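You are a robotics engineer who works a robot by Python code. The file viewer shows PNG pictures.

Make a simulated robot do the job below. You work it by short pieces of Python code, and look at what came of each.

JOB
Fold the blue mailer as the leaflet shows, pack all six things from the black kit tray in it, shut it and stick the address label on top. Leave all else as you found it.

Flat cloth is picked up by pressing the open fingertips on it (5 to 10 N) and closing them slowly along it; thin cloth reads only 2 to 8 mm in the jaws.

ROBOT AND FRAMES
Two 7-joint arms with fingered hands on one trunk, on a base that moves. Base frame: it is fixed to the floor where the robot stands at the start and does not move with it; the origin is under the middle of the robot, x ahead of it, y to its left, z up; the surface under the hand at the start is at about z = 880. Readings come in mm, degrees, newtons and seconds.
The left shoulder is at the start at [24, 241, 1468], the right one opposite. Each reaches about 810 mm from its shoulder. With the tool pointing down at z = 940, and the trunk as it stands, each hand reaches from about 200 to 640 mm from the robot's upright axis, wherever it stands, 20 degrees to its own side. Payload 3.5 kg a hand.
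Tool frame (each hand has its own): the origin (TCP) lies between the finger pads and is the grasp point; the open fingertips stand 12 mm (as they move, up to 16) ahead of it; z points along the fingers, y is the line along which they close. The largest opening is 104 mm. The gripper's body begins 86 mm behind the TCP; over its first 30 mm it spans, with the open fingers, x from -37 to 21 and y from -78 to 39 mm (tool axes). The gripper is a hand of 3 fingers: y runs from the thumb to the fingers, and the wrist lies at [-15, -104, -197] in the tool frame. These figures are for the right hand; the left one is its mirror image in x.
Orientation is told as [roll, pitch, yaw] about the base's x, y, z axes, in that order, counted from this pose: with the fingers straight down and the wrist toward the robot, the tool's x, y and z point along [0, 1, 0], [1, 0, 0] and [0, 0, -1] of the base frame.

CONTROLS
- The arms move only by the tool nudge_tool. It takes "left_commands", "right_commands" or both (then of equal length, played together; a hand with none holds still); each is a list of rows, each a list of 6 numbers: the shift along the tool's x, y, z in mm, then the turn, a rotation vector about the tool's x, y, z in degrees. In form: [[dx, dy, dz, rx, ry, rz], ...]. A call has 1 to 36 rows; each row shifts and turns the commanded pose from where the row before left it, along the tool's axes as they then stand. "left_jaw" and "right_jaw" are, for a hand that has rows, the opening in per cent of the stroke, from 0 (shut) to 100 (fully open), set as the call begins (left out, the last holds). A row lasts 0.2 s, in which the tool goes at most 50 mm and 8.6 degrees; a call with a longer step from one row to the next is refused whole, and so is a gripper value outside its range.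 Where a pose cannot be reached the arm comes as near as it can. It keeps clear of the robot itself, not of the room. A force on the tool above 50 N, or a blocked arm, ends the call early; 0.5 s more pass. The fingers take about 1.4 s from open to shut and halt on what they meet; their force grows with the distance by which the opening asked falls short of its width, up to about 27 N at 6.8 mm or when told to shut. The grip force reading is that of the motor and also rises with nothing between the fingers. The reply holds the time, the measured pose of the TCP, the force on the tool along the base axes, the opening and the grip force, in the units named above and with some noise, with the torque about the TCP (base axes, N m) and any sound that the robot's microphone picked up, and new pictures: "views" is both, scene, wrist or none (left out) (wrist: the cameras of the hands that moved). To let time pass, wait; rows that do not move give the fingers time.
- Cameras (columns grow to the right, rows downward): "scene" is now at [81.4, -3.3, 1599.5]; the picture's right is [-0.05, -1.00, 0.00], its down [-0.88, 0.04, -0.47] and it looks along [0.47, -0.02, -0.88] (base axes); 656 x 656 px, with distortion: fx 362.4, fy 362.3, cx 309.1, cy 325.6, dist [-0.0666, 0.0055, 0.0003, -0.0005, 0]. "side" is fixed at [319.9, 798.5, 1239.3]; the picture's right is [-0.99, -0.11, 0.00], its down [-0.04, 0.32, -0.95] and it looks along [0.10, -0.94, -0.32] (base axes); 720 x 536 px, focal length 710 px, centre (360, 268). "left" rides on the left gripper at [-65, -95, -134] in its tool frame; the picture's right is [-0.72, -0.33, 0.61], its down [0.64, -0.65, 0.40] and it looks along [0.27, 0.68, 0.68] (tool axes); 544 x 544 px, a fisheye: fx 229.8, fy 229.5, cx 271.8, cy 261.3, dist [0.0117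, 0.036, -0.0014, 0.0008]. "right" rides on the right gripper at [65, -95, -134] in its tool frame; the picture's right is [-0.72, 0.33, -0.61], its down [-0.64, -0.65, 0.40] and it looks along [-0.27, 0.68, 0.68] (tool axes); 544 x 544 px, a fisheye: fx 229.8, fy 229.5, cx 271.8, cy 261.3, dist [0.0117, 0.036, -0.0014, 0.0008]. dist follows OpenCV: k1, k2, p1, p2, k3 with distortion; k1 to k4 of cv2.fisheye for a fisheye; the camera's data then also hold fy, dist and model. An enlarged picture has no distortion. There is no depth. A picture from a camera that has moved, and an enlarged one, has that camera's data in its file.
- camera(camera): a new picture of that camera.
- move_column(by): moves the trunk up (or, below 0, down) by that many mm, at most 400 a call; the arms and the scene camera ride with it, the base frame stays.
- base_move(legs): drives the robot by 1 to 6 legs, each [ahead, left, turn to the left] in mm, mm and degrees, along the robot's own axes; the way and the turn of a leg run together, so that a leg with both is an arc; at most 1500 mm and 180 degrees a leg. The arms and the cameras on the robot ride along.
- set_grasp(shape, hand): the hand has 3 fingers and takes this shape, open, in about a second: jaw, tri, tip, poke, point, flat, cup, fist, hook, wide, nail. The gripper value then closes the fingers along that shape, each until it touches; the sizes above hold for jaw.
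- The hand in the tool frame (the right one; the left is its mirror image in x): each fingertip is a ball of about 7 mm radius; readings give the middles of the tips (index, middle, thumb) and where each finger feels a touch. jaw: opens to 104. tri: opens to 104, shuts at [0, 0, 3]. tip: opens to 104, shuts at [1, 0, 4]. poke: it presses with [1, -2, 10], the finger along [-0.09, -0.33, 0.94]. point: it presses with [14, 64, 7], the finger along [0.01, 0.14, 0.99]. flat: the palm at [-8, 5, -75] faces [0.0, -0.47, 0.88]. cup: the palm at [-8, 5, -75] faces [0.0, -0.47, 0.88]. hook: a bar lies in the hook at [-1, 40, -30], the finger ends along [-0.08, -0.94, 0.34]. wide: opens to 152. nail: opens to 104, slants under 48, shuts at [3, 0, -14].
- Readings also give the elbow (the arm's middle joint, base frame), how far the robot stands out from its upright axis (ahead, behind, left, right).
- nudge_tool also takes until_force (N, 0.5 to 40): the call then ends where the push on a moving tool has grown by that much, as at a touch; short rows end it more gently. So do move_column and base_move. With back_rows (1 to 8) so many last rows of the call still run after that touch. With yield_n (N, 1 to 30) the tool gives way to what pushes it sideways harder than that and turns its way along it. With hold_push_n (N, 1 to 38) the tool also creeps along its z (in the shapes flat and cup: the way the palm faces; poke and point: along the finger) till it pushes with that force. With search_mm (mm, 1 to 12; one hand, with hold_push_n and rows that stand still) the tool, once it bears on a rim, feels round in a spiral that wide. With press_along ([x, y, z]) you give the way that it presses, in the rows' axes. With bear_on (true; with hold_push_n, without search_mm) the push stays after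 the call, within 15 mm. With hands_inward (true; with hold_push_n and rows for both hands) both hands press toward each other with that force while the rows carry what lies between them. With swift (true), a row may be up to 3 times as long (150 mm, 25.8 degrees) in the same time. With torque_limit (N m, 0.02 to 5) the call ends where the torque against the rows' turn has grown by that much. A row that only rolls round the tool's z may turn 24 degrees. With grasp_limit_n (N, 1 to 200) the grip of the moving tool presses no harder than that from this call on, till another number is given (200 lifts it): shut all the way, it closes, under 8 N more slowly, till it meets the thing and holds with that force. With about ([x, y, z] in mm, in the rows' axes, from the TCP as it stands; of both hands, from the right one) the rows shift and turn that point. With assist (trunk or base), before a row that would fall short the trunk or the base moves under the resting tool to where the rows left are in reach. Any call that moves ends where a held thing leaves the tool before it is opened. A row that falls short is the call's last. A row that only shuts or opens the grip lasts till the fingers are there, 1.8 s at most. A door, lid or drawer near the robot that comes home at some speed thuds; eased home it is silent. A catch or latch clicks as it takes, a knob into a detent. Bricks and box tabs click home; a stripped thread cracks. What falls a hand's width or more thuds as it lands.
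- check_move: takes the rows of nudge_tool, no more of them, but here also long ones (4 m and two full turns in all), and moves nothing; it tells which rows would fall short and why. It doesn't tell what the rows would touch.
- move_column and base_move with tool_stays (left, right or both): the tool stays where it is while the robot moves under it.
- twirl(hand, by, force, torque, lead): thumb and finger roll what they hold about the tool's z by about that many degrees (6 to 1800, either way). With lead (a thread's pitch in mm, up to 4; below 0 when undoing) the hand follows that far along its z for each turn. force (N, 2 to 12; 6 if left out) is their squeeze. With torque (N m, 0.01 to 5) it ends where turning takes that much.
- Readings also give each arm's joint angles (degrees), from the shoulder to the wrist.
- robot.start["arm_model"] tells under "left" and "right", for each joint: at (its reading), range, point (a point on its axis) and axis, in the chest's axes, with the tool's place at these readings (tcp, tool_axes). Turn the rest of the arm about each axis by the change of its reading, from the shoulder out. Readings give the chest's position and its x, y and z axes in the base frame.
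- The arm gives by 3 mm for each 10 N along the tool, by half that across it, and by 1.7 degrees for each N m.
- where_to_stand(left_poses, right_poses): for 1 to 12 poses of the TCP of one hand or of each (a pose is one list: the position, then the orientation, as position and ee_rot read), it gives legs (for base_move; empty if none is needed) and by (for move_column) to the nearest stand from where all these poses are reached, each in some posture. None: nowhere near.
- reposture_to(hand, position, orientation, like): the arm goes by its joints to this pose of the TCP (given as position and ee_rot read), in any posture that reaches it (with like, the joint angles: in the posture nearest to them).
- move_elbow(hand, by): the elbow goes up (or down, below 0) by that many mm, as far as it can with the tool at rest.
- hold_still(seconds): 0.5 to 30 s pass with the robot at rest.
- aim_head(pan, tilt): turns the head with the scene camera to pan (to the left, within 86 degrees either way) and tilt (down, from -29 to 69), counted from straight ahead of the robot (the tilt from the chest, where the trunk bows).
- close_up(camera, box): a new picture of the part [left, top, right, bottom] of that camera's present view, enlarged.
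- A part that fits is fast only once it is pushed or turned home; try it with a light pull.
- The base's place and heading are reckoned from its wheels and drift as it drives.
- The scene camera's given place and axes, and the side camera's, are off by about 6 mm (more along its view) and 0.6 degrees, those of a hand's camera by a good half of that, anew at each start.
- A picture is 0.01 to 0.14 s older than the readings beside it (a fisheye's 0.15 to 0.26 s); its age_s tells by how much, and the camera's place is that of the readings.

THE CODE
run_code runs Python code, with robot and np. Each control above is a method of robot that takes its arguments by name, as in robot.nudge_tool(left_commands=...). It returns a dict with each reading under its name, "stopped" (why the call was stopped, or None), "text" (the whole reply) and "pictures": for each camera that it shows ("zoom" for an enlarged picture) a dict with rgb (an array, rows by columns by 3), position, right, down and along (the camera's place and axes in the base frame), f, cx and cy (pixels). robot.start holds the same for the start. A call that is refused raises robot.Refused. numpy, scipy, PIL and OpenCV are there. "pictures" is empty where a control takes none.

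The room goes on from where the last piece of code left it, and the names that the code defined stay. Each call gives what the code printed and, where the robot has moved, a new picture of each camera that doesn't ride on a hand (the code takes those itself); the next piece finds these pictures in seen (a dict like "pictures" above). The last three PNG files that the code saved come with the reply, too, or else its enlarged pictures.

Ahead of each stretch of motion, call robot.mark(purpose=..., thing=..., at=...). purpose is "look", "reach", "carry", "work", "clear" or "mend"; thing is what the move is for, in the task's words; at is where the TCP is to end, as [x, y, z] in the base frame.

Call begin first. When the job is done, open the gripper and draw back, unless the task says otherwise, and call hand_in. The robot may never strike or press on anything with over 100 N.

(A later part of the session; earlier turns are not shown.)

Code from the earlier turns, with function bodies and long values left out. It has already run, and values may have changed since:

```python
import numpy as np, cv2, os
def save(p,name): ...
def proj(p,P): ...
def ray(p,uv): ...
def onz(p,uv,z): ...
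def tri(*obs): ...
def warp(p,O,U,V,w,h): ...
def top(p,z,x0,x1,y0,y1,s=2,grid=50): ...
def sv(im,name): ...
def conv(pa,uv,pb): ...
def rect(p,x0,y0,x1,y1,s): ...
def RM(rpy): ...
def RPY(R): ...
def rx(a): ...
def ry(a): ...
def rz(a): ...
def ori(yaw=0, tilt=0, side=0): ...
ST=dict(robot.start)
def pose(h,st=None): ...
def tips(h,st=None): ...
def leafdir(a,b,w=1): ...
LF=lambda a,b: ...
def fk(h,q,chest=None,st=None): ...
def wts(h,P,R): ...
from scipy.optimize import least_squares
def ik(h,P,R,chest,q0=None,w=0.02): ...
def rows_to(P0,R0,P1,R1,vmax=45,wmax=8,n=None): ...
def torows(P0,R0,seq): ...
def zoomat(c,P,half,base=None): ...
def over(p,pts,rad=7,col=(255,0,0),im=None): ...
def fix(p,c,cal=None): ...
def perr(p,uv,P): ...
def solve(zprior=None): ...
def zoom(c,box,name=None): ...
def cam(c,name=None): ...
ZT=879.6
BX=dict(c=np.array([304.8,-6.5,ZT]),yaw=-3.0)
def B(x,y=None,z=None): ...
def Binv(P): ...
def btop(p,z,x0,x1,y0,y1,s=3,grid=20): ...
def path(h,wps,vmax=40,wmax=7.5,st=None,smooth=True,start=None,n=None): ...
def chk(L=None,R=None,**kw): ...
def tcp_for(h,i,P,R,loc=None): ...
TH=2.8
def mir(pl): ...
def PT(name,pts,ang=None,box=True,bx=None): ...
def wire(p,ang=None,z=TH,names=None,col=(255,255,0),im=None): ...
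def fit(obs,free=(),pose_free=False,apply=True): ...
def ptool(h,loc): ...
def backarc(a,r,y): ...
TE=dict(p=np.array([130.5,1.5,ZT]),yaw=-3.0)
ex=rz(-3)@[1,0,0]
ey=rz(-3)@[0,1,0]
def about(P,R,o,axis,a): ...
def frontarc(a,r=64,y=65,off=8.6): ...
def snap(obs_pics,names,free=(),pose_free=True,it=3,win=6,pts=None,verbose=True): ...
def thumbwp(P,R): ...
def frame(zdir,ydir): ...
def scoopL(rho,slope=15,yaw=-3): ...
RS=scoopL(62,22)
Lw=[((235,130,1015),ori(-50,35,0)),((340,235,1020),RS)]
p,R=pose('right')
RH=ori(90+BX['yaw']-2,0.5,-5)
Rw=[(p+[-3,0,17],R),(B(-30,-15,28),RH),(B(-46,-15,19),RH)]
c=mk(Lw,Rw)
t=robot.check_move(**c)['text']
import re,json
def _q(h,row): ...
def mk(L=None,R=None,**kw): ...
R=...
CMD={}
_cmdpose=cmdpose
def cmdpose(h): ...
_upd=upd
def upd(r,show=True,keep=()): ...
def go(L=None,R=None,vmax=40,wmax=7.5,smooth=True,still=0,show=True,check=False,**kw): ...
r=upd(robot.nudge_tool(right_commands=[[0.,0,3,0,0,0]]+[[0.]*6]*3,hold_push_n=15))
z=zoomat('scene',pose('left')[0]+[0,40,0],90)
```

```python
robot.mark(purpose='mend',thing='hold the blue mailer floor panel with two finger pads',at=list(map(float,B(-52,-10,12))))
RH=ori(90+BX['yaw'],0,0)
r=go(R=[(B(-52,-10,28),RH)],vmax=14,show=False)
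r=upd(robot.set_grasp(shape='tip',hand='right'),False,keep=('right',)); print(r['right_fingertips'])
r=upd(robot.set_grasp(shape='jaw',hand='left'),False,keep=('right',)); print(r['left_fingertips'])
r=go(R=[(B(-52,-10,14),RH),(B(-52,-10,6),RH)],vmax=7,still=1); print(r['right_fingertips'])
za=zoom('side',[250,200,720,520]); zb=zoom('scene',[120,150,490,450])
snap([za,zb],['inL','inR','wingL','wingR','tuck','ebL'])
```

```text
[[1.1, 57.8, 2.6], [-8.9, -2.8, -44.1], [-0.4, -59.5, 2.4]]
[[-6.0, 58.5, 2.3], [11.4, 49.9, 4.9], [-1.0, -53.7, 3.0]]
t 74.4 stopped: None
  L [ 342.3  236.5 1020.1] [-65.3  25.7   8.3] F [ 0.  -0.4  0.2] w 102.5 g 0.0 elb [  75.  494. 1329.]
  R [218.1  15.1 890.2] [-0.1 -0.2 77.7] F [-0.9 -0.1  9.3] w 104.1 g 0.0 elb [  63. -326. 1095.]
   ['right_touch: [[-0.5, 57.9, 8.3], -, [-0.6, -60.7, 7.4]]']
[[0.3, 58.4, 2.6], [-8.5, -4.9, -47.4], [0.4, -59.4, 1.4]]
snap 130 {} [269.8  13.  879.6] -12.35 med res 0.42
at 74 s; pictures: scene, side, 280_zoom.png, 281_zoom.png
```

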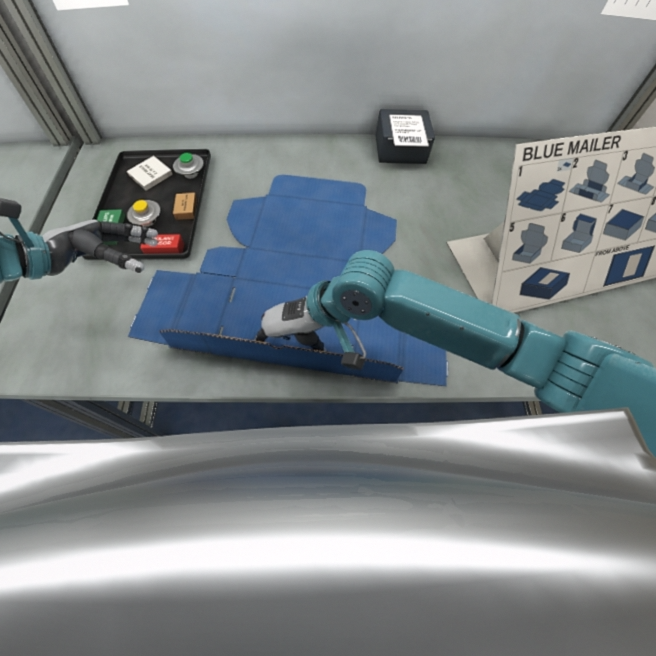

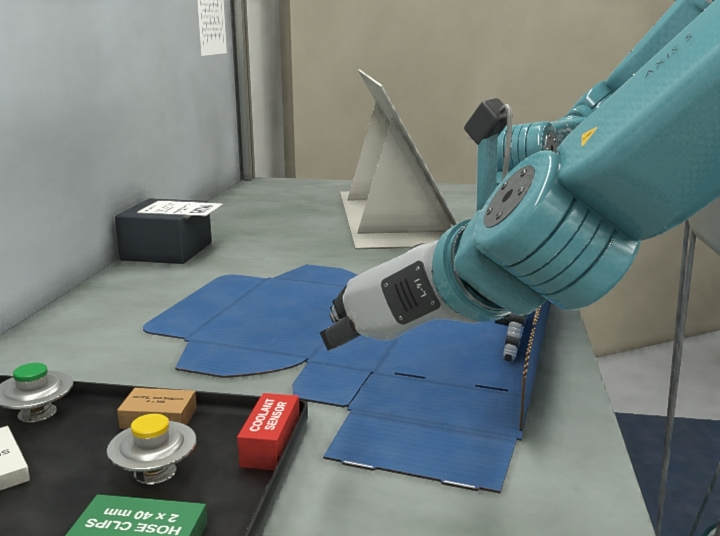

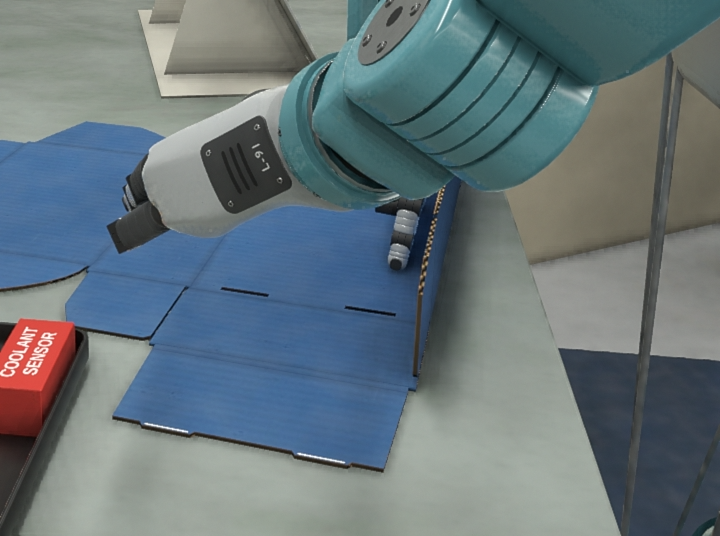

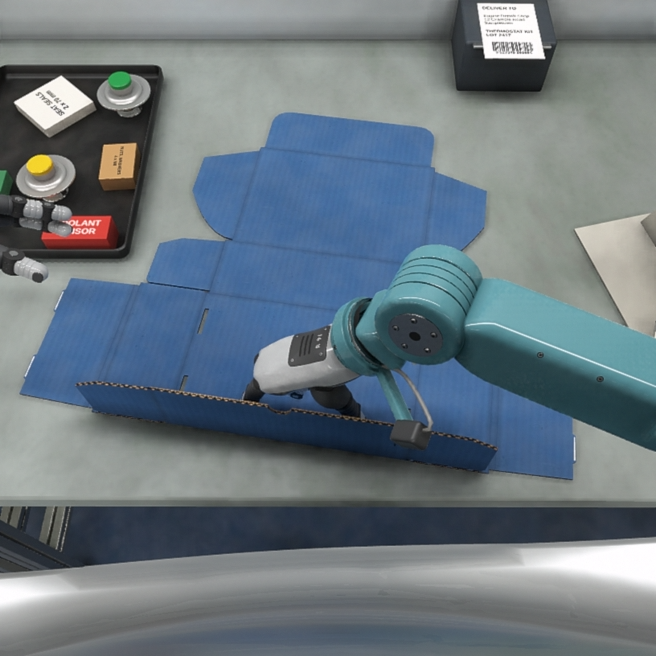

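```python
def carry(h,c1,yaw1):
    P,R=cmdpose(h); Q=rz(yaw1-BX['yaw']); return np.r_[c1[:2],ZT]+Q@(P-BX['c']),Q@R
w=carry('right',(188,-2),-3)
robot.mark(purpose='work',thing='slide the blue mailer to the table edge',at=list(map(float,w[0])))
r=go(R=[w],vmax=11,check=True)
BX.update(c=np.array([190,-2,ZT]),yaw=-3.3)
za=zoom('side',[250,200,720,520]); zb=zoom('scene',[120,180,490,450])
snap([za,zb],['inL','inR','wingL','wingR','tuck','ebL'],win=9,it=4); sv(wire(zb),'z1.png'); print(Binv(tips('right')))
```

```text
t 76.5 stopped: None
  L [ 342.7  236.8 1020. ] [-65.3  25.7   8.3] F [ 0.5 -0.3 -0.6] w 102.5 g 0.1 elb [  75.  494. 1329.]
  R [139.3  -7.4 889.9] [-0.3 -0.3 87.1] F [ 3.4  1.2 11.6] w 103.3 g 0.0 elb [  39. -368. 1092.]
   ['right_touch: [[-0.3, 58.8, 6.5], -, [0.6, -59.9, 7.2]]']
snap 33 {} [193.3   2.5 879.6] -5.41 med res 1.92
[[-55.7  43.4   8. ]
 [-44.4 -19.7  57.7]
 [-50.5 -74.    8.2]]
at 76 s; pictures: scene, side, z1.png
```

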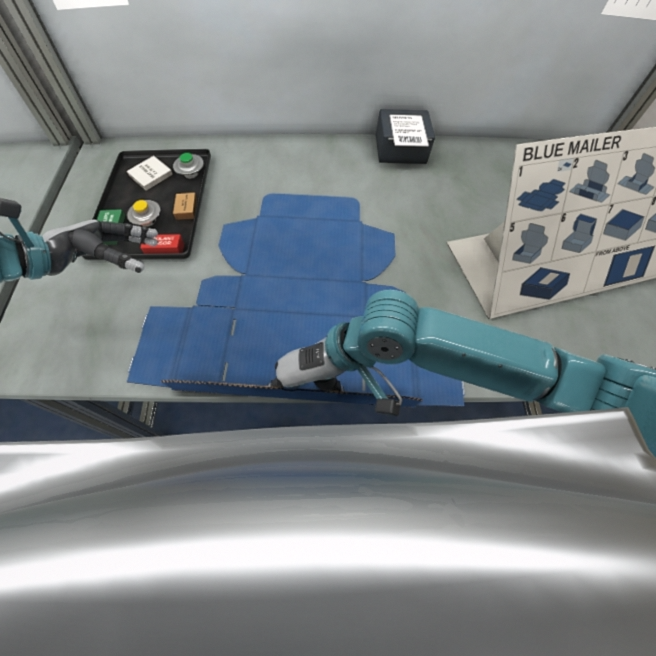

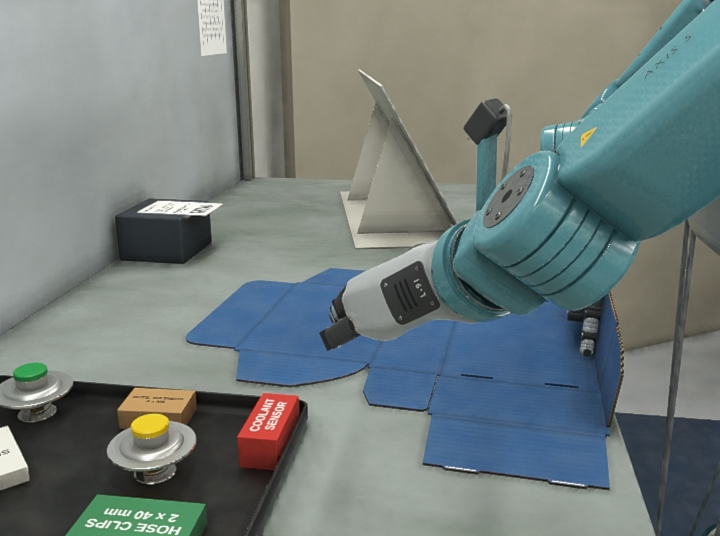

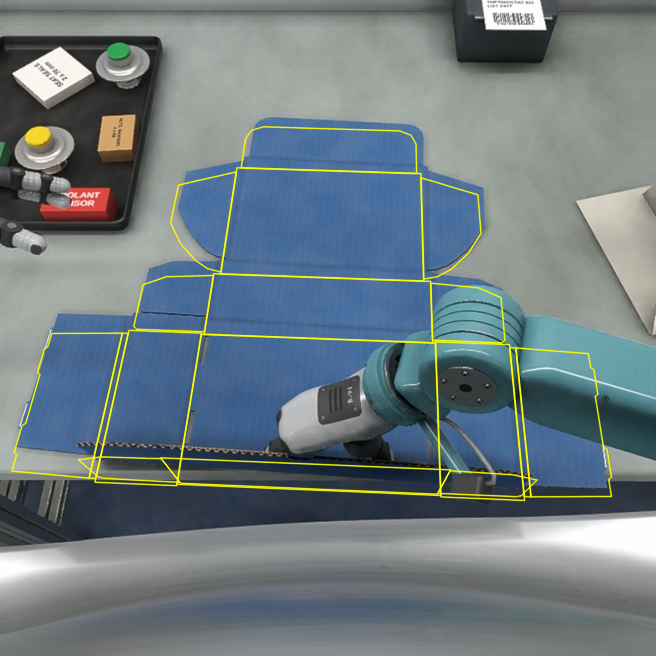

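```python
fit([(zb,(57,314),'inL',(75.4,285.3,TH)),(zb,(17,448),'inL',(-75.4,285.3,TH)),(zb,(610,488),'inR',(-75.4,-285.3,TH)),(zb,(484,188),'wingR',(287.3,-182.6,TH))],pose_free=True)
snap([za,zb],['inL','inR','wingL','wingR','tuck','ebL'],it=3); sv(wire(zb),'z1.png'); print(Binv(tips('right')),cmdpose('right')[0])
z=zoom('side',[520,280,680,420]); sv(over(z,tips('right'),im=wire(z)),'z2.png')
```

```text
{} [208.3   0.3 879.6] -6.92 res [2.2 0.2 1.5 0.4]
snap 128 {} [209.6   1.8 879.6] -7.07 med res 0.43
[[-73.1  40.5   8. ]
 [-60.  -22.3  57.7]
 [-64.5 -76.7   8.2]] [135.5  -9.3 885.6]
at 76 s; pictures: z1.png, z2.png
```

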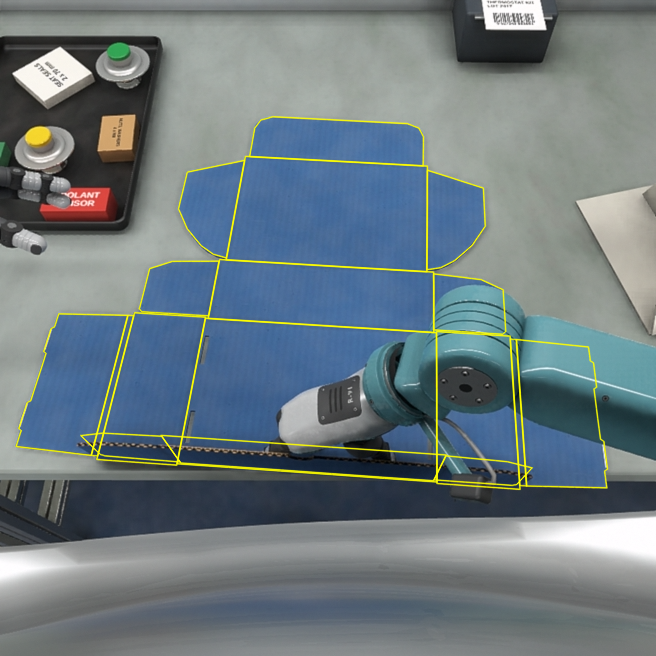

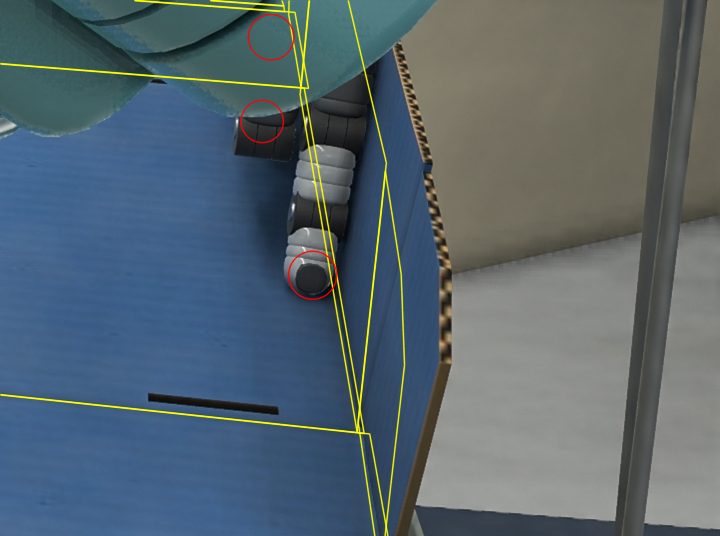

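```python
P,R=cmdpose('right')
wp=[(P+[1,0,3.2],R),(P+[0,0,3.2]-ex*29,R)]
robot.mark(purpose='work',thing='pull the blue mailer over the table edge by its front wall',at=list(map(float,wp[-1][0])))
r=go(R=wp,vmax=6,smooth=False,still=1,check=True)
za=zoom('side',[250,200,720,520]); zb=zoom('scene',[120,180,490,450])
BX.update(c=np.array([180,0,ZT]),yaw=-4); sv(wire(zb),'z1.png'); print(tips('right'))
```

```text
t 78.2 stopped: None
  L [ 342.7  236.6 1020. ] [-65.3  25.7   8.3] F [-0.1  0.2 -0.2] w 102.5 g 0.1 elb [  75.  494. 1329.]
  R [108.2  -9.  889.4] [-0.1  0.  87.2] F [ 2.  -1.   4.2] w 96.5 g 0.1 elb [  20. -375. 1090.]
   ['right_touch: [[0.9, 59.5, 5.8], -, [0.2, -58.7, 7.1]]']
[[111.8  50.3 886.9]
 [116.4 -14.3 936.8]
 [104.6 -67.8 888.9]]
at 79 s; pictures: scene, side, z1.png
```

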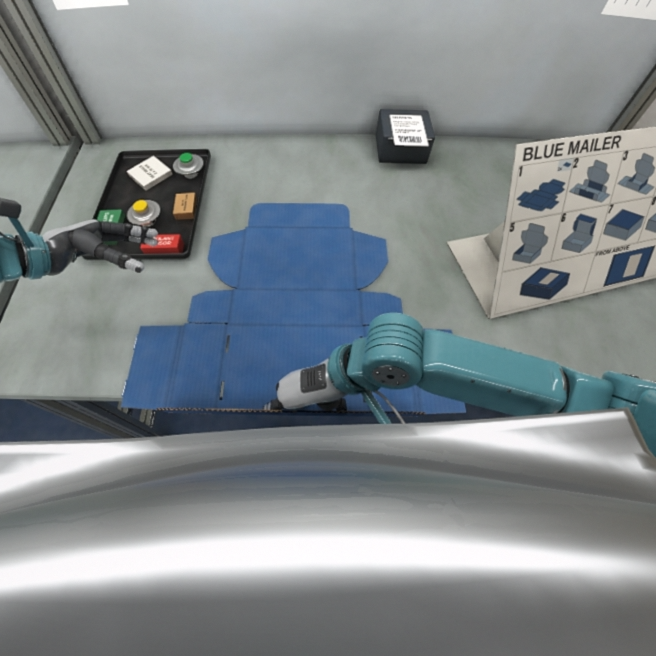

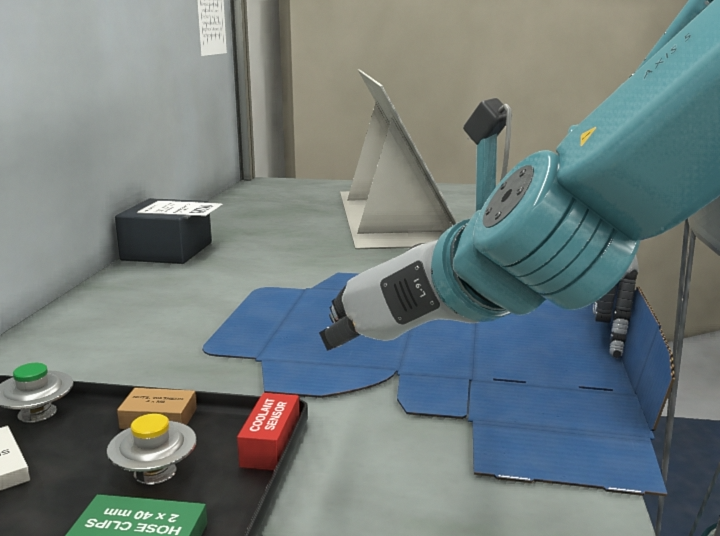

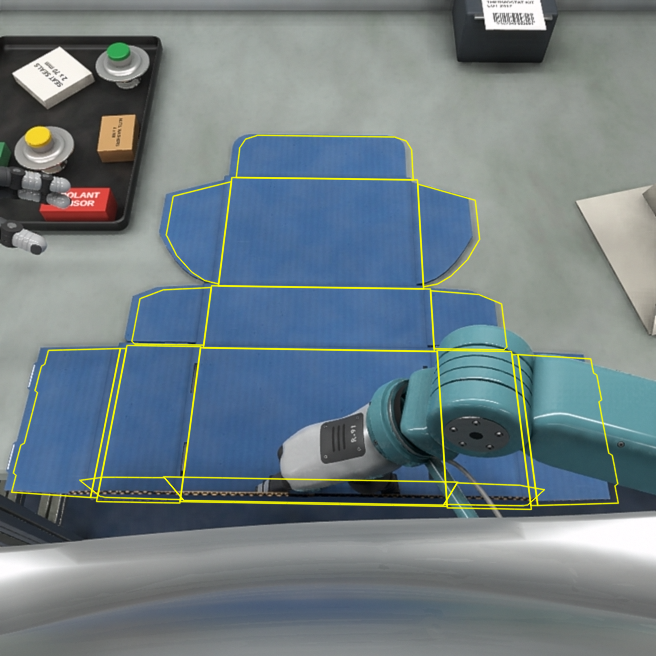

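```python
BX.update(c=np.array([181,6,ZT]),yaw=-3.8)
snap([za,zb],['inL','inR','wingL','wingR','tuck','ebL'],it=3); print(Binv(tips('right')))
P,R=cmdpose('right'); print(P)
wp=[(P+[1.5,0,-5.5],R)]
robot.mark(purpose='work',thing='tip the blue mailer lid up over the table edge',at=list(map(float,wp[-1][0])))
r=go(R=wp,vmax=1.5,still=1)
za=zoom('side',[180,220,700,520]); sv(wire(za),'z1.png'); print(tips('right'))
```

```text
snap 114 {} [183.5   6.8 879.6] -3.75 med res 0.61
[[-74.3  38.7   7.3]
 [-65.6 -25.5  57.2]
 [-73.8 -79.6   9.3]]
[106.5  -7.8 888.8]
t 80.2 stopped: None
  L [ 342.4  236.5 1020.2] [-65.3  25.7   8.3] F [-0.2  0.9  0.1] w 102.5 g 0.1 elb [  75.  494. 1329.]
  R [108.8  -8.  886.9] [-0.4  0.4 87.2] F [-1.6 -1.8 10.4] w 95.3 g 0.1 elb [  22. -372. 1092.]
   ['right_touch: [[-1.1, 60.2, 5.8], -, [-3.7, -64.8, 6.9]]']
[[112.4  51.3 884. ]
 [116.7 -13.  934.4]
 [104.5 -67.2 886. ]]
at 80 s; pictures: scene, side, z1.png
```

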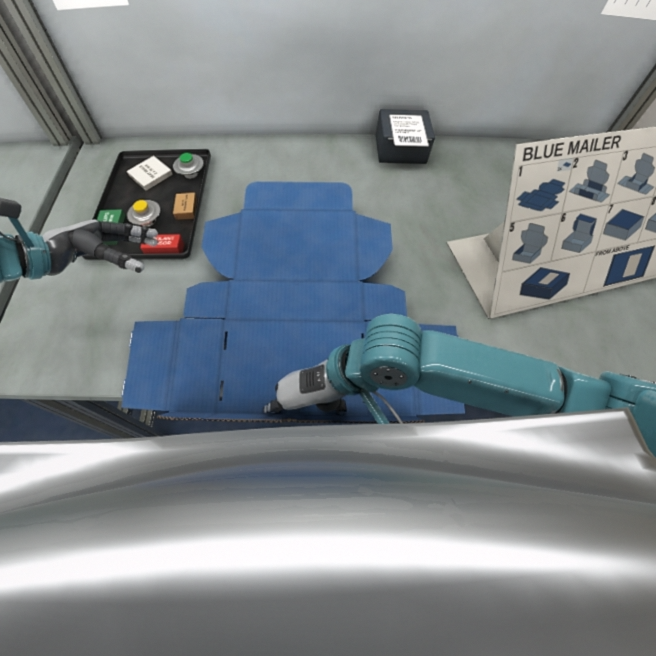

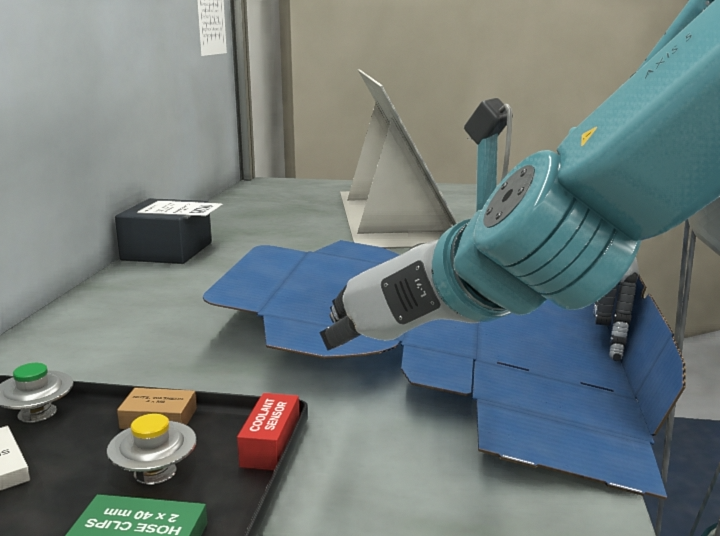

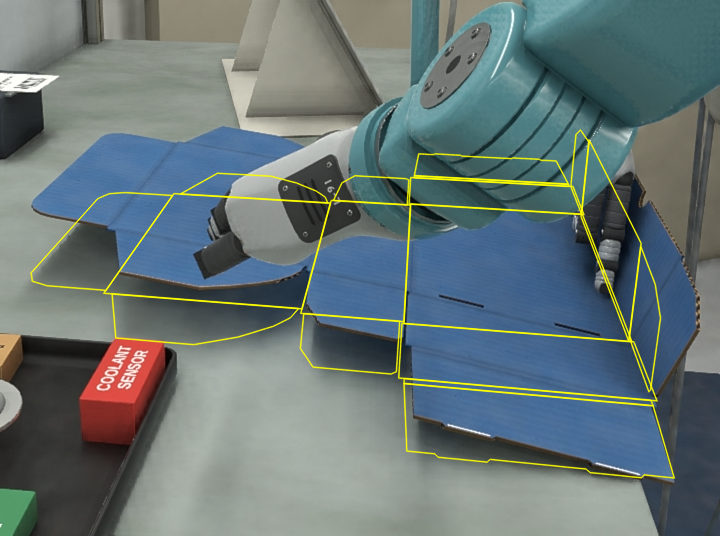

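```python
zb=zoom('scene',[170,170,330,330],'z2.png')
sc=cam('scene')
print(tri((za,(119,273)),(sc,(203.5,231))),tri((za,(200,287)),(sc,(203,250))))
def PTt(k,q,ang,tip):
    P=PT(k,q,ang); return about(P,np.eye(3),TE['p'],-ey,tip)[0]
ob=[(za,(119,273),'wingL',(287.3,182.6,TH)),(za,(413,415),'inL',(75.4,285.3,TH)),(za,(674,477),'inL',(-75.4,285.3,TH)),(za,(700,325),'efL',(-140,199,TH/2)),(za,(304,303),'ebL',(141.2,199,TH)),(za,(221,127),'wingR',(287.3,-182.6,TH)),(sc,(203.5,231),'wingL',(287.3,182.6,TH)),(sc,(134,322),'inL',(75.4,285.3,TH))]
s=least_squares(lambda x:np.concatenate([perr(p,uv,PTt(k,q,dict(back=x[1],lid=x[1]*.6,front=x[2]),x[0])) for p,uv,k,q in ob]),[12,-4,75]); print(s.x,np.linalg.norm(s.fun.reshape(-1,3),axis=1))
TP=s.x
for q in [(287.3,182.6,0),(229,182.6,0),(200,166,0)]: print(PTt('wingL',q,dict(back=TP[1],lid=TP[1]*.6),TP[0]))
print(ST['left_fingertips'],tips('left'))
```

```text
(array([469.4, 174.5, 929.9]), [8.9, 8.9]) (array([416.7, 171.9, 925.3]), [2.5, 2.5])
[13.2 -6.2 82. ] [ 3.3  4.7  4.   6.1 14.4  4.1 16.4  3. ]
[477.4 170.5 927.9]
[419.4 174.3 924.5]
[389.4 159.6 922.7]
[[-6.1, 57.4, 3.0], [11.4, 59.3, 3.9], [0.4, -58.5, 2.7]] [[ 396.2  239.   999.2]
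 [ 390.   244.7  983.7]
 [ 289.9  226.5 1044.2]]
at 83 s; pictures: z2.png
```

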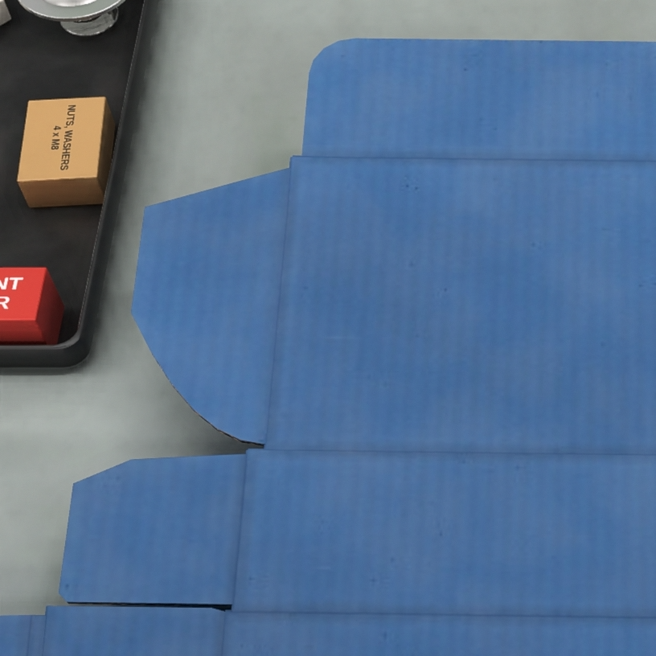

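```python
LIX=np.array([-6.1,57.8,3.0]); LMD=np.array([11.4,59.0,3.9])
RS=scoopL(64,15,-4)
def idxwp(P,R): return (np.array(P,float)-R@LIX,R)
wp=[idxwp((408,215,945),RS),idxwp((415,192,912),RS),idxwp((416,165,908),RS),idxwp((415,141,909),RS)]
chk(wp,vmax=20)
robot.mark(purpose='reach',thing='blue mailer lid wing',at=list(map(float,wp[-1][0])))
r=go(wp,vmax=20,check=True); print(tips('left'),r['left_joint angles'])
za=zoom('side',[180,220,700,520],'z1.png'); zb=zoom('scene',[100,170,330,400],'z2.png')
```

```text
9 rows; every row is in reach
left fingertips at the last pose, as now bent (base frame): [[415.0, 141.0, 909.0], [408.0, 144.0, 893.0], [306.0, 137.0, 953.0]]
t 88.0 stopped: None
  L [361.6 142.  927.1] [-73.4  25.2   3.2] F [0.3 0.1 0.5] w 102.5 g 0.1 elb [ 114.  424. 1219.]
  R [107.2  -7.7 886.5] [-0.2  0.5 87. ] F [-1.7 -1.4 10.2] w 95.8 g 0.0 elb [  22. -376. 1090.]
   ['right_touch: [[-1.5, 60.1, 7.2], -, [-4.9, -64.8, 6.5]]']
[[415.8 140.4 907.2]
 [410.1 144.2 891. ]
 [308.4 136.5 951. ]] [66.1, 42.4, -116.6, 72.5, 40.2, 24.0, 131.4]
at 89 s; pictures: scene, side, z1.png, z2.png
```

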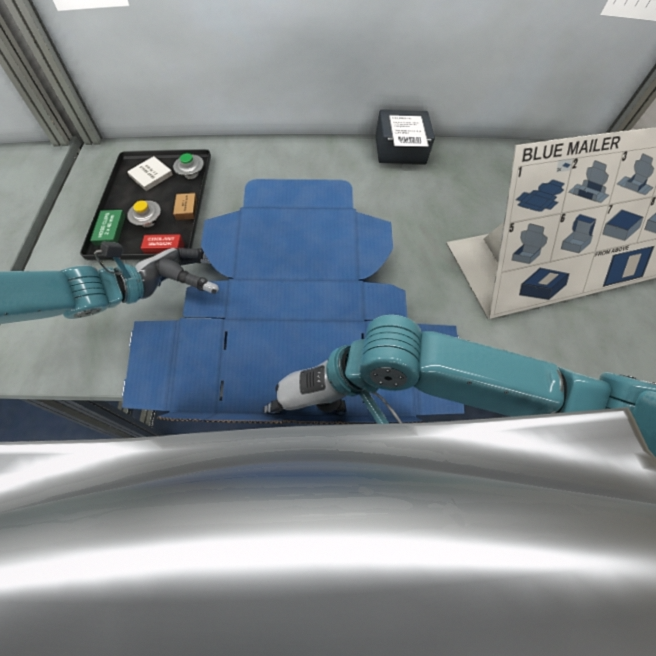

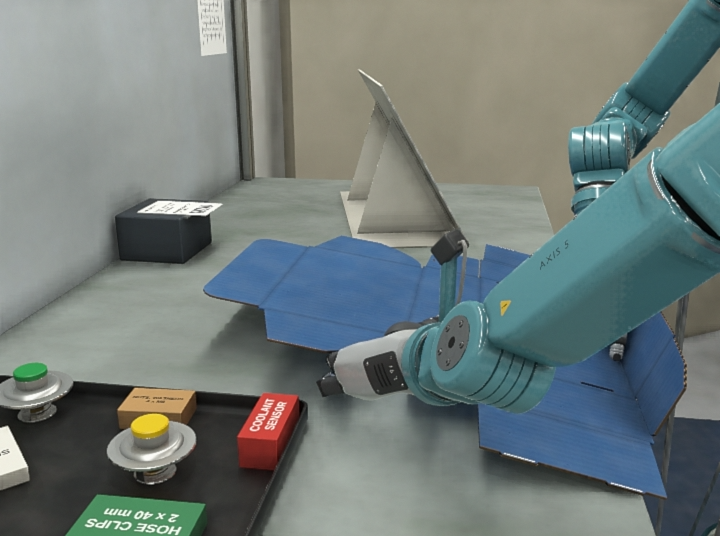

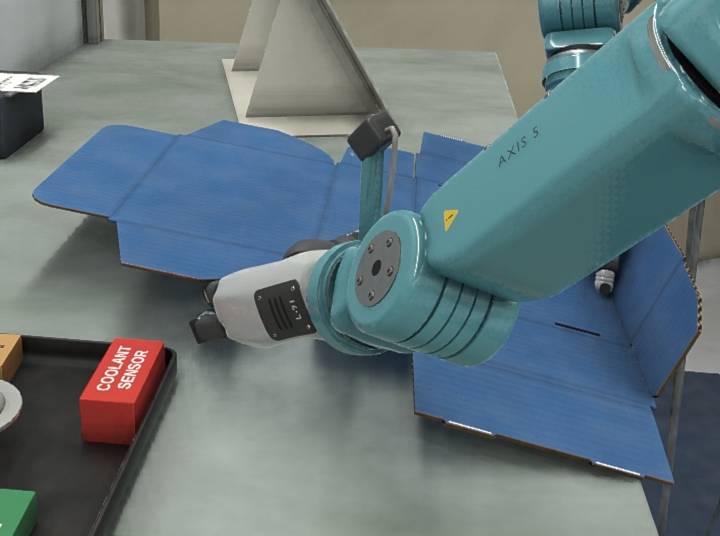

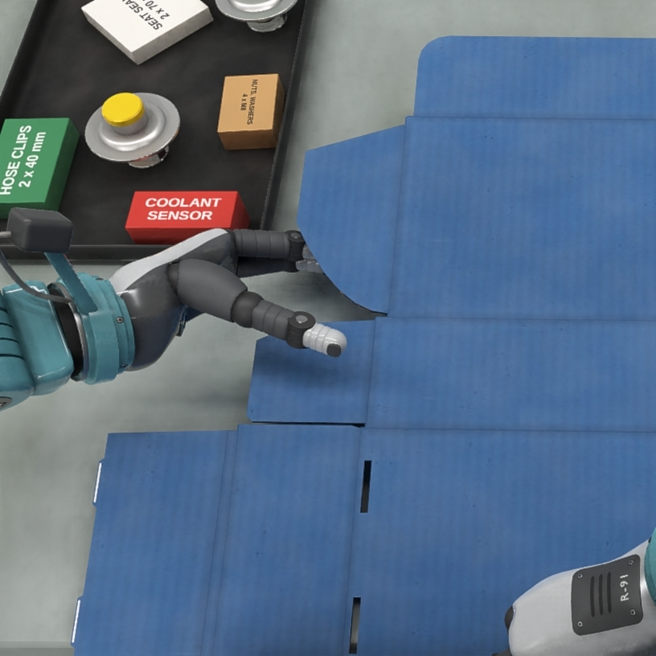

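```python
RH=ori(86.2,0,-20)
wp=[((120,-7,903),ori(87,0,-4)),(B(-25,-10,36),ori(86.5,0,-14)),(B(-9,-10,24),RH),(B(-9,-10,11),RH),(B(-9,-10,2),RH)]
robot.mark(purpose='work',thing='hold the blue mailer floor panel down',at=list(map(float,B(-9,-10,11))))
r=go(R=wp,vmax=14,wmax=5,still=1,check=True)
za=zoom('side',[180,220,700,520]); zb=zoom('scene',[100,170,480,450])
snap([za,zb],['inL','inR','outL','outR'],it=3); sv(wire(zb,{'back':12}),'z1.png'); print(Binv(tips('right')),Binv(tips('left')))
```

```text
t 91.6 stopped: None
  L [361.2 142.3 926.7] [-73.4  25.4   3.3] F [-0.9 -0.5 -1.9] w 102.1 g 0.2 elb [ 110.  423. 1219.]
  R [174.6  -0.9 889.3] [-20.4  -0.4  86.4] F [-0.3 -1.1 14.7] w 97.5 g 0.1 elb [  16. -363. 1083.]
   ['left_touch: [[-12.4, 45.0, -25.7], -, -]', 'right_touch: [[0.0, 62.6, 7.1], -, [0.1, -63.3, 5.8]]']
snap 55 {} [182.8   5.1 879.6] -4.07 med res 0.23
[[ -5.3  51.4   8.8]
 [-16.2 -11.9  57.1]
 [ -6.  -67.7   8.2]] [[223.5 152.1  26.2]
 [216.3 155.2  10.8]
 [115.7 140.2  71.1]]
at 92 s; pictures: scene, side, z1.png
```

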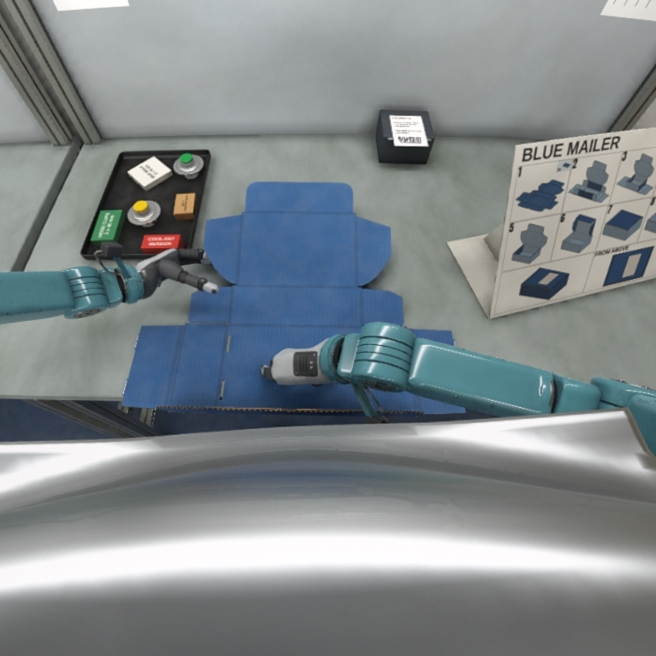

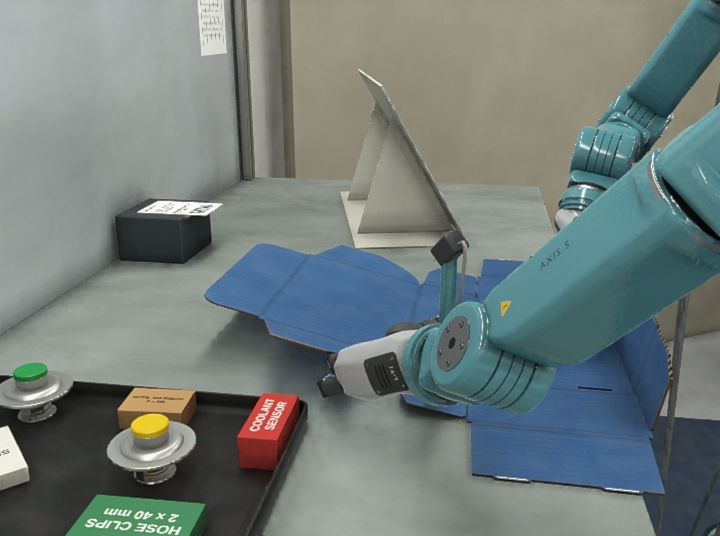

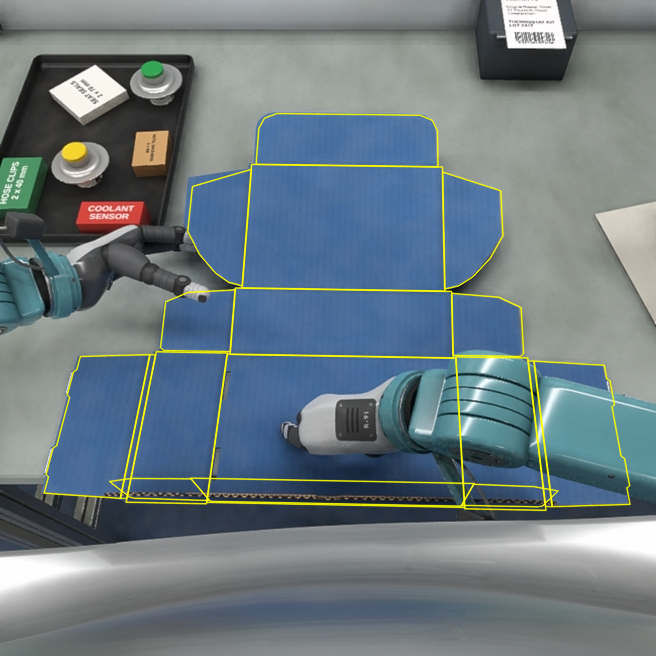

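```python
LM55=np.array([2.5,35.5,4.0])
def lidpt(th,de,rho,y,r2=72):
    a,b=np.radians(th),np.radians(th+de); off=8.4+8.5*abs(np.sin(np.radians(th+de-rho)))
    return B(81.3+78*np.cos(a)+r2*np.cos(b)+off*np.sin(b),y,1.4+78*np.sin(a)+r2*np.sin(b)-off*np.cos(b))
def lidwp(th,de,rho,y,slope=13,loc=LM55):
    R=scoopL(rho,slope,BX['yaw']); return (lidpt(th,de,rho,y)-R@loc,R)
LM100=np.array([2.5,58.4,3.5])
wp=[lidwp(14,4,64,150,loc=LM55*.3+LM100*.7),lidwp(19,6,65,144,loc=LM55*.65+LM100*.35),lidwp(25,8,66,137),lidwp(32,9,68,131)]+[lidwp(t,10,np.interp(t,[32,70],[68,80]),129) for t in (40,48,56,63,70)]
P,R=cmdpose('right')
print(np.array([w[0] for w in wp]),pose('left')[0])
robot.mark(purpose='work',thing='fold up the blue mailer back wall',at=list(map(float,wp[-1][0])))
r=go(wp,[(P+[0,0,-2],R),(P+[0,0,-3],R)],vmax=16,still=2,check=True,left_jaw=55); print(Binv(tips('left')))
za=zoom('side',[200,60,720,500]); zb=zoom('scene',[100,120,480,450]); sv(wire(za,dict(back=70,lid=10,front=75)),'z1.png'); sv(wire(zb,dict(back=70,lid=10,front=75)),'z2.png')
```

```text
[[ 377.5  139.6  933.3]
 [ 380.2  134.5  945.2]
 [ 380.1  128.6  959.4]
 [ 369.5  123.6  976.4]
 [ 355.   122.9  993.7]
 [ 339.   124.4 1007.7]
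 [ 321.1  126.  1019.3]
 [ 304.1  127.5 1027.3]
 [ 286.1  129.1 1033. ]] [361.2 142.3 926.7]
t 95.8 stopped: None
  L [ 285.9  129.5 1033.8] [-76.9  10.   -1.7] F [ 1.9  0.9 -0.8] w 56.8 g 0.1 elb [  34.  496. 1233.]
  R [174.9   2.3 890.4] [-20.7  -1.   86.3] F [ 0.3 -2.4 24.9] w 95.7 g 0.1 elb [  18. -365. 1083.]
   ['left_touch: [[-6.2, 29.6, 4.1], -, -]', 'right_touch: [[3.4, 60.9, 7.3], -, [2.0, -62.0, 6.0]]']
[[128.7 128.  153.5]
 [127.  131.3 135.4]
 [ 57.6 127.1 159.4]]
at 96 s; pictures: scene, side, z1.png, z2.png
```

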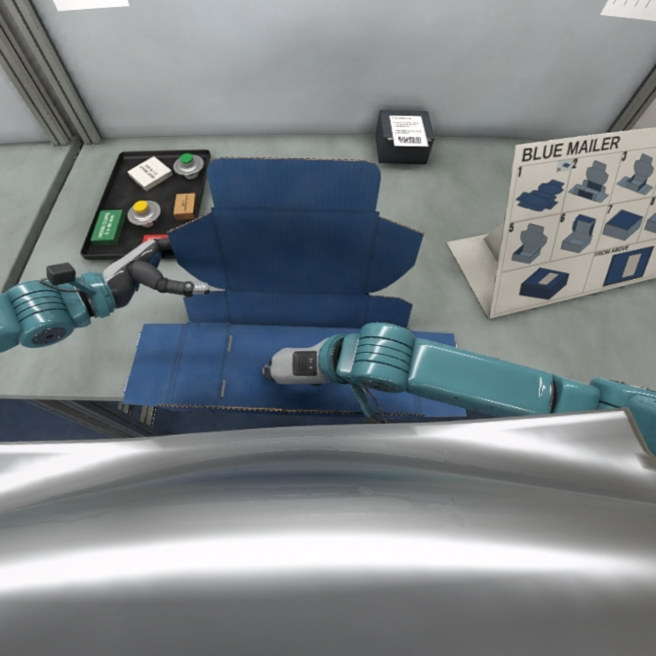

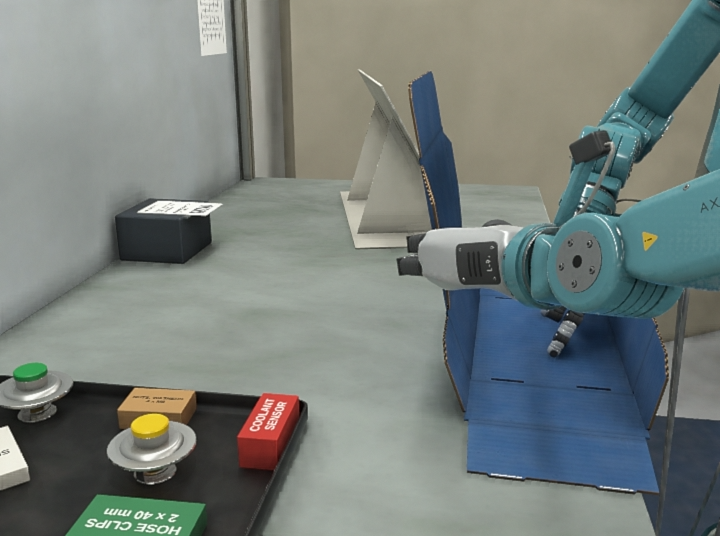

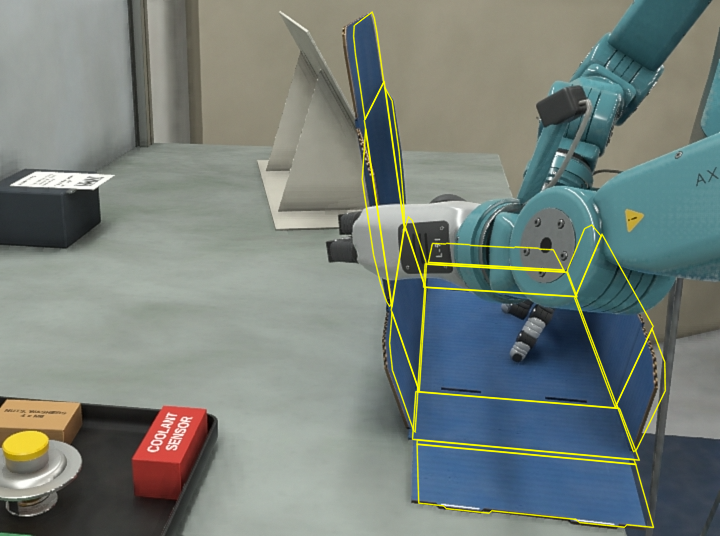

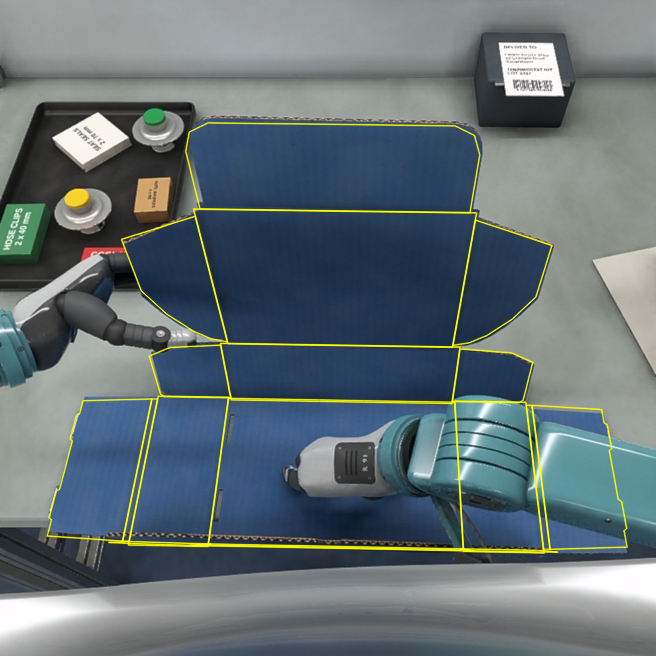

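```python
wp=[lidwp(62,7,78,129),lidwp(53,3,75,129),lidwp(45,0,72,129)]
robot.mark(purpose='work',thing='ease the blue mailer back wall while the hold changes',at=list(map(float,wp[-1][0])))
r=go(wp,vmax=24,still=2,check=True)
za=zoom('side',[200,60,720,500]); sv(wire(za,dict(back=45,lid=0,front=80)),'z1.png')
RH2=ori(22+BX['yaw'],0,0)
Rw=[(B(-9,-14,32),ori(86,0,-17)),(B(-2,-130,45),ori(72,0,-8)),(B(10,-235,36),ori(32,0,0)),(B(14,-250,20),RH2),(B(14,-250,10),RH2),(B(14,-250,-1),RH2)]
chk(R=Rw,vmax=30)
```

```text
t 97.8 stopped: None
  L [355.6 122.3 992.9] [-76.1  17.3   0.1] F [ 0.4  0.7 -0.1] w 57.5 g 0.0 elb [  96.  450. 1234.]
  R [175.1   2.2 890.9] [-20.7  -0.8  86.1] F [-0.2 -1.3 25.5] w 92.8 g 0.0 elb [  16. -363. 1088.]
   ['left_touch: [[-12.8, 30.6, -51.0], -, -]', 'right_touch: [[3.0, 61.1, 7.0], -, [3.2, -65.0, 7.0]]']
15 rows; every row is in reach
right fingertips at the last pose, as now bent (base frame): [[231.0, -229.0, 876.0], [178.0, -255.0, 926.0], [123.0, -264.0, 877.0]]
at 99 s; pictures: scene, side, z1.png
```

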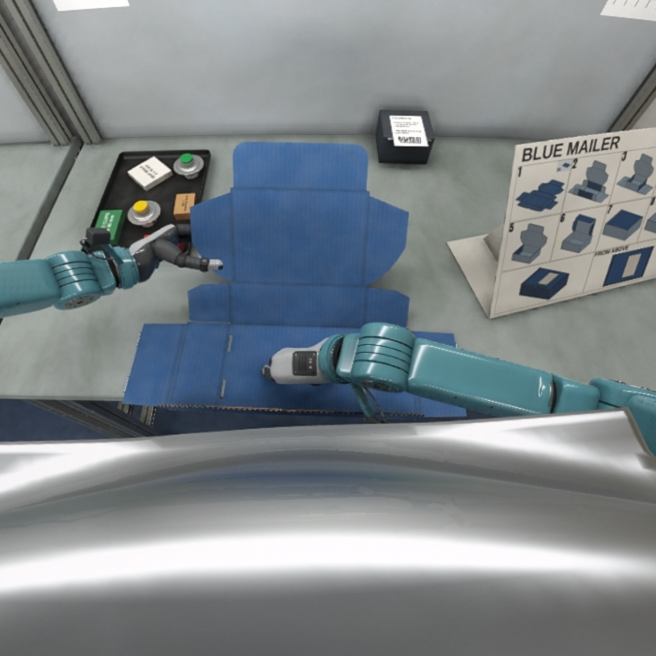

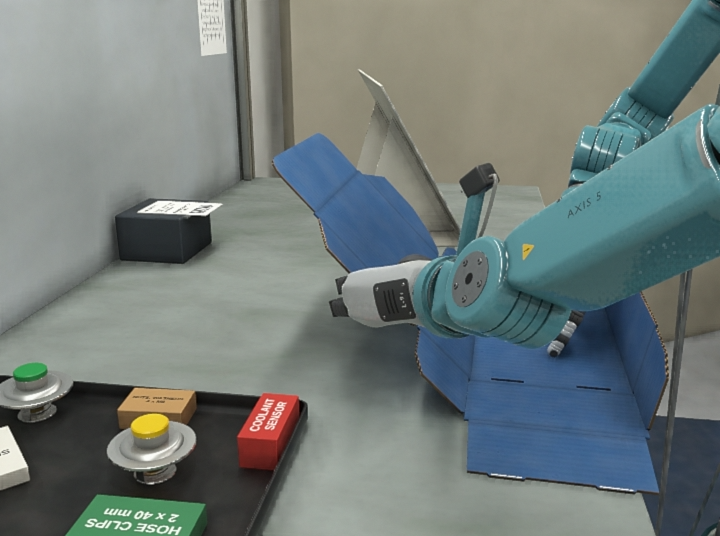

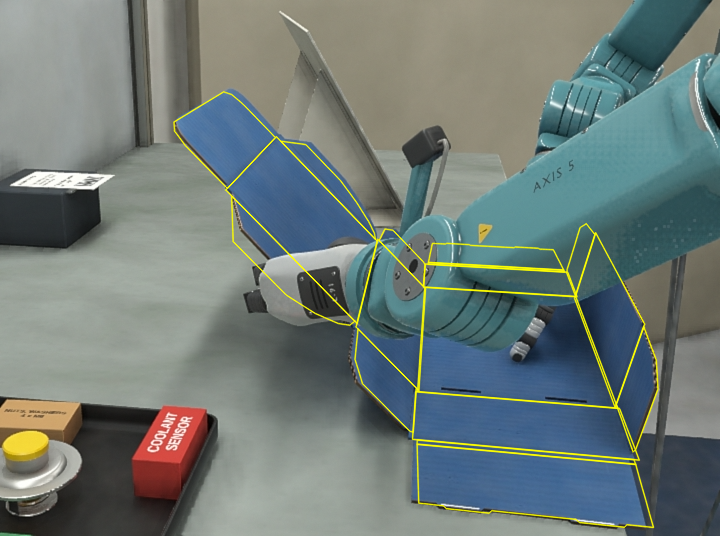

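```python
robot.mark(purpose='work',thing='hold the blue mailer down by its right side panel',at=list(map(float,B(14,-250,11))))
r=go(R=Rw[:-2],vmax=32)
r=go(R=Rw[-2:],vmax=8,still=1)
za=zoom('side',[200,60,720,500]); zb=zoom('scene',[100,170,480,450])
snap([za,zb],['inL','inR','outL','outR'],it=3); sv(wire(zb,dict(back=45,lid=0,front=80)),'z1.png'); print(Binv(tips('right')))
```

```text
t 102.4 stopped: None
  L [355.3 123.5 992.2] [-76.3  17.2   0.2] F [-0.1 -0.7 -0.4] w 57.9 g 0.0 elb [  96.  453. 1232.]
  R [ 179.6 -246.8  899.9] [ 0.   0.1 17.6] F [-1.   0.6 -0.2] w 98.9 g 0.0 elb [-100. -490. 1165.]
   ['left_touch: [[-13.2, 30.3, -50.6], -, -]']
t 103.9 stopped: None
  L [353.4 123.5 992.7] [-76.2  17.2   0.1] F [ 0.8 -0.1 -0.2] w 57.5 g 0.0 elb [  92.  454. 1232.]
  R [ 180.8 -244.6  889.2] [-0.1 -0.2 17.8] F [-1.8 -1.  21. ] w 101.6 g 0.0 elb [-102. -485. 1158.]
   ['left_touch: [[-13.3, 31.8, -51.4], -, -]', 'right_touch: [[-0.7, 57.9, 7.3], -, [-0.8, -61.6, 6.6]]']
snap 42 {} [179.7   2.1 879.6] -4.71 med res 0.37
[[  74.7 -223.4    8.3]
 [  19.9 -255.5   57. ]
 [ -35.  -270.3    8.7]]
at 104 s; pictures: scene, side, z1.png
```

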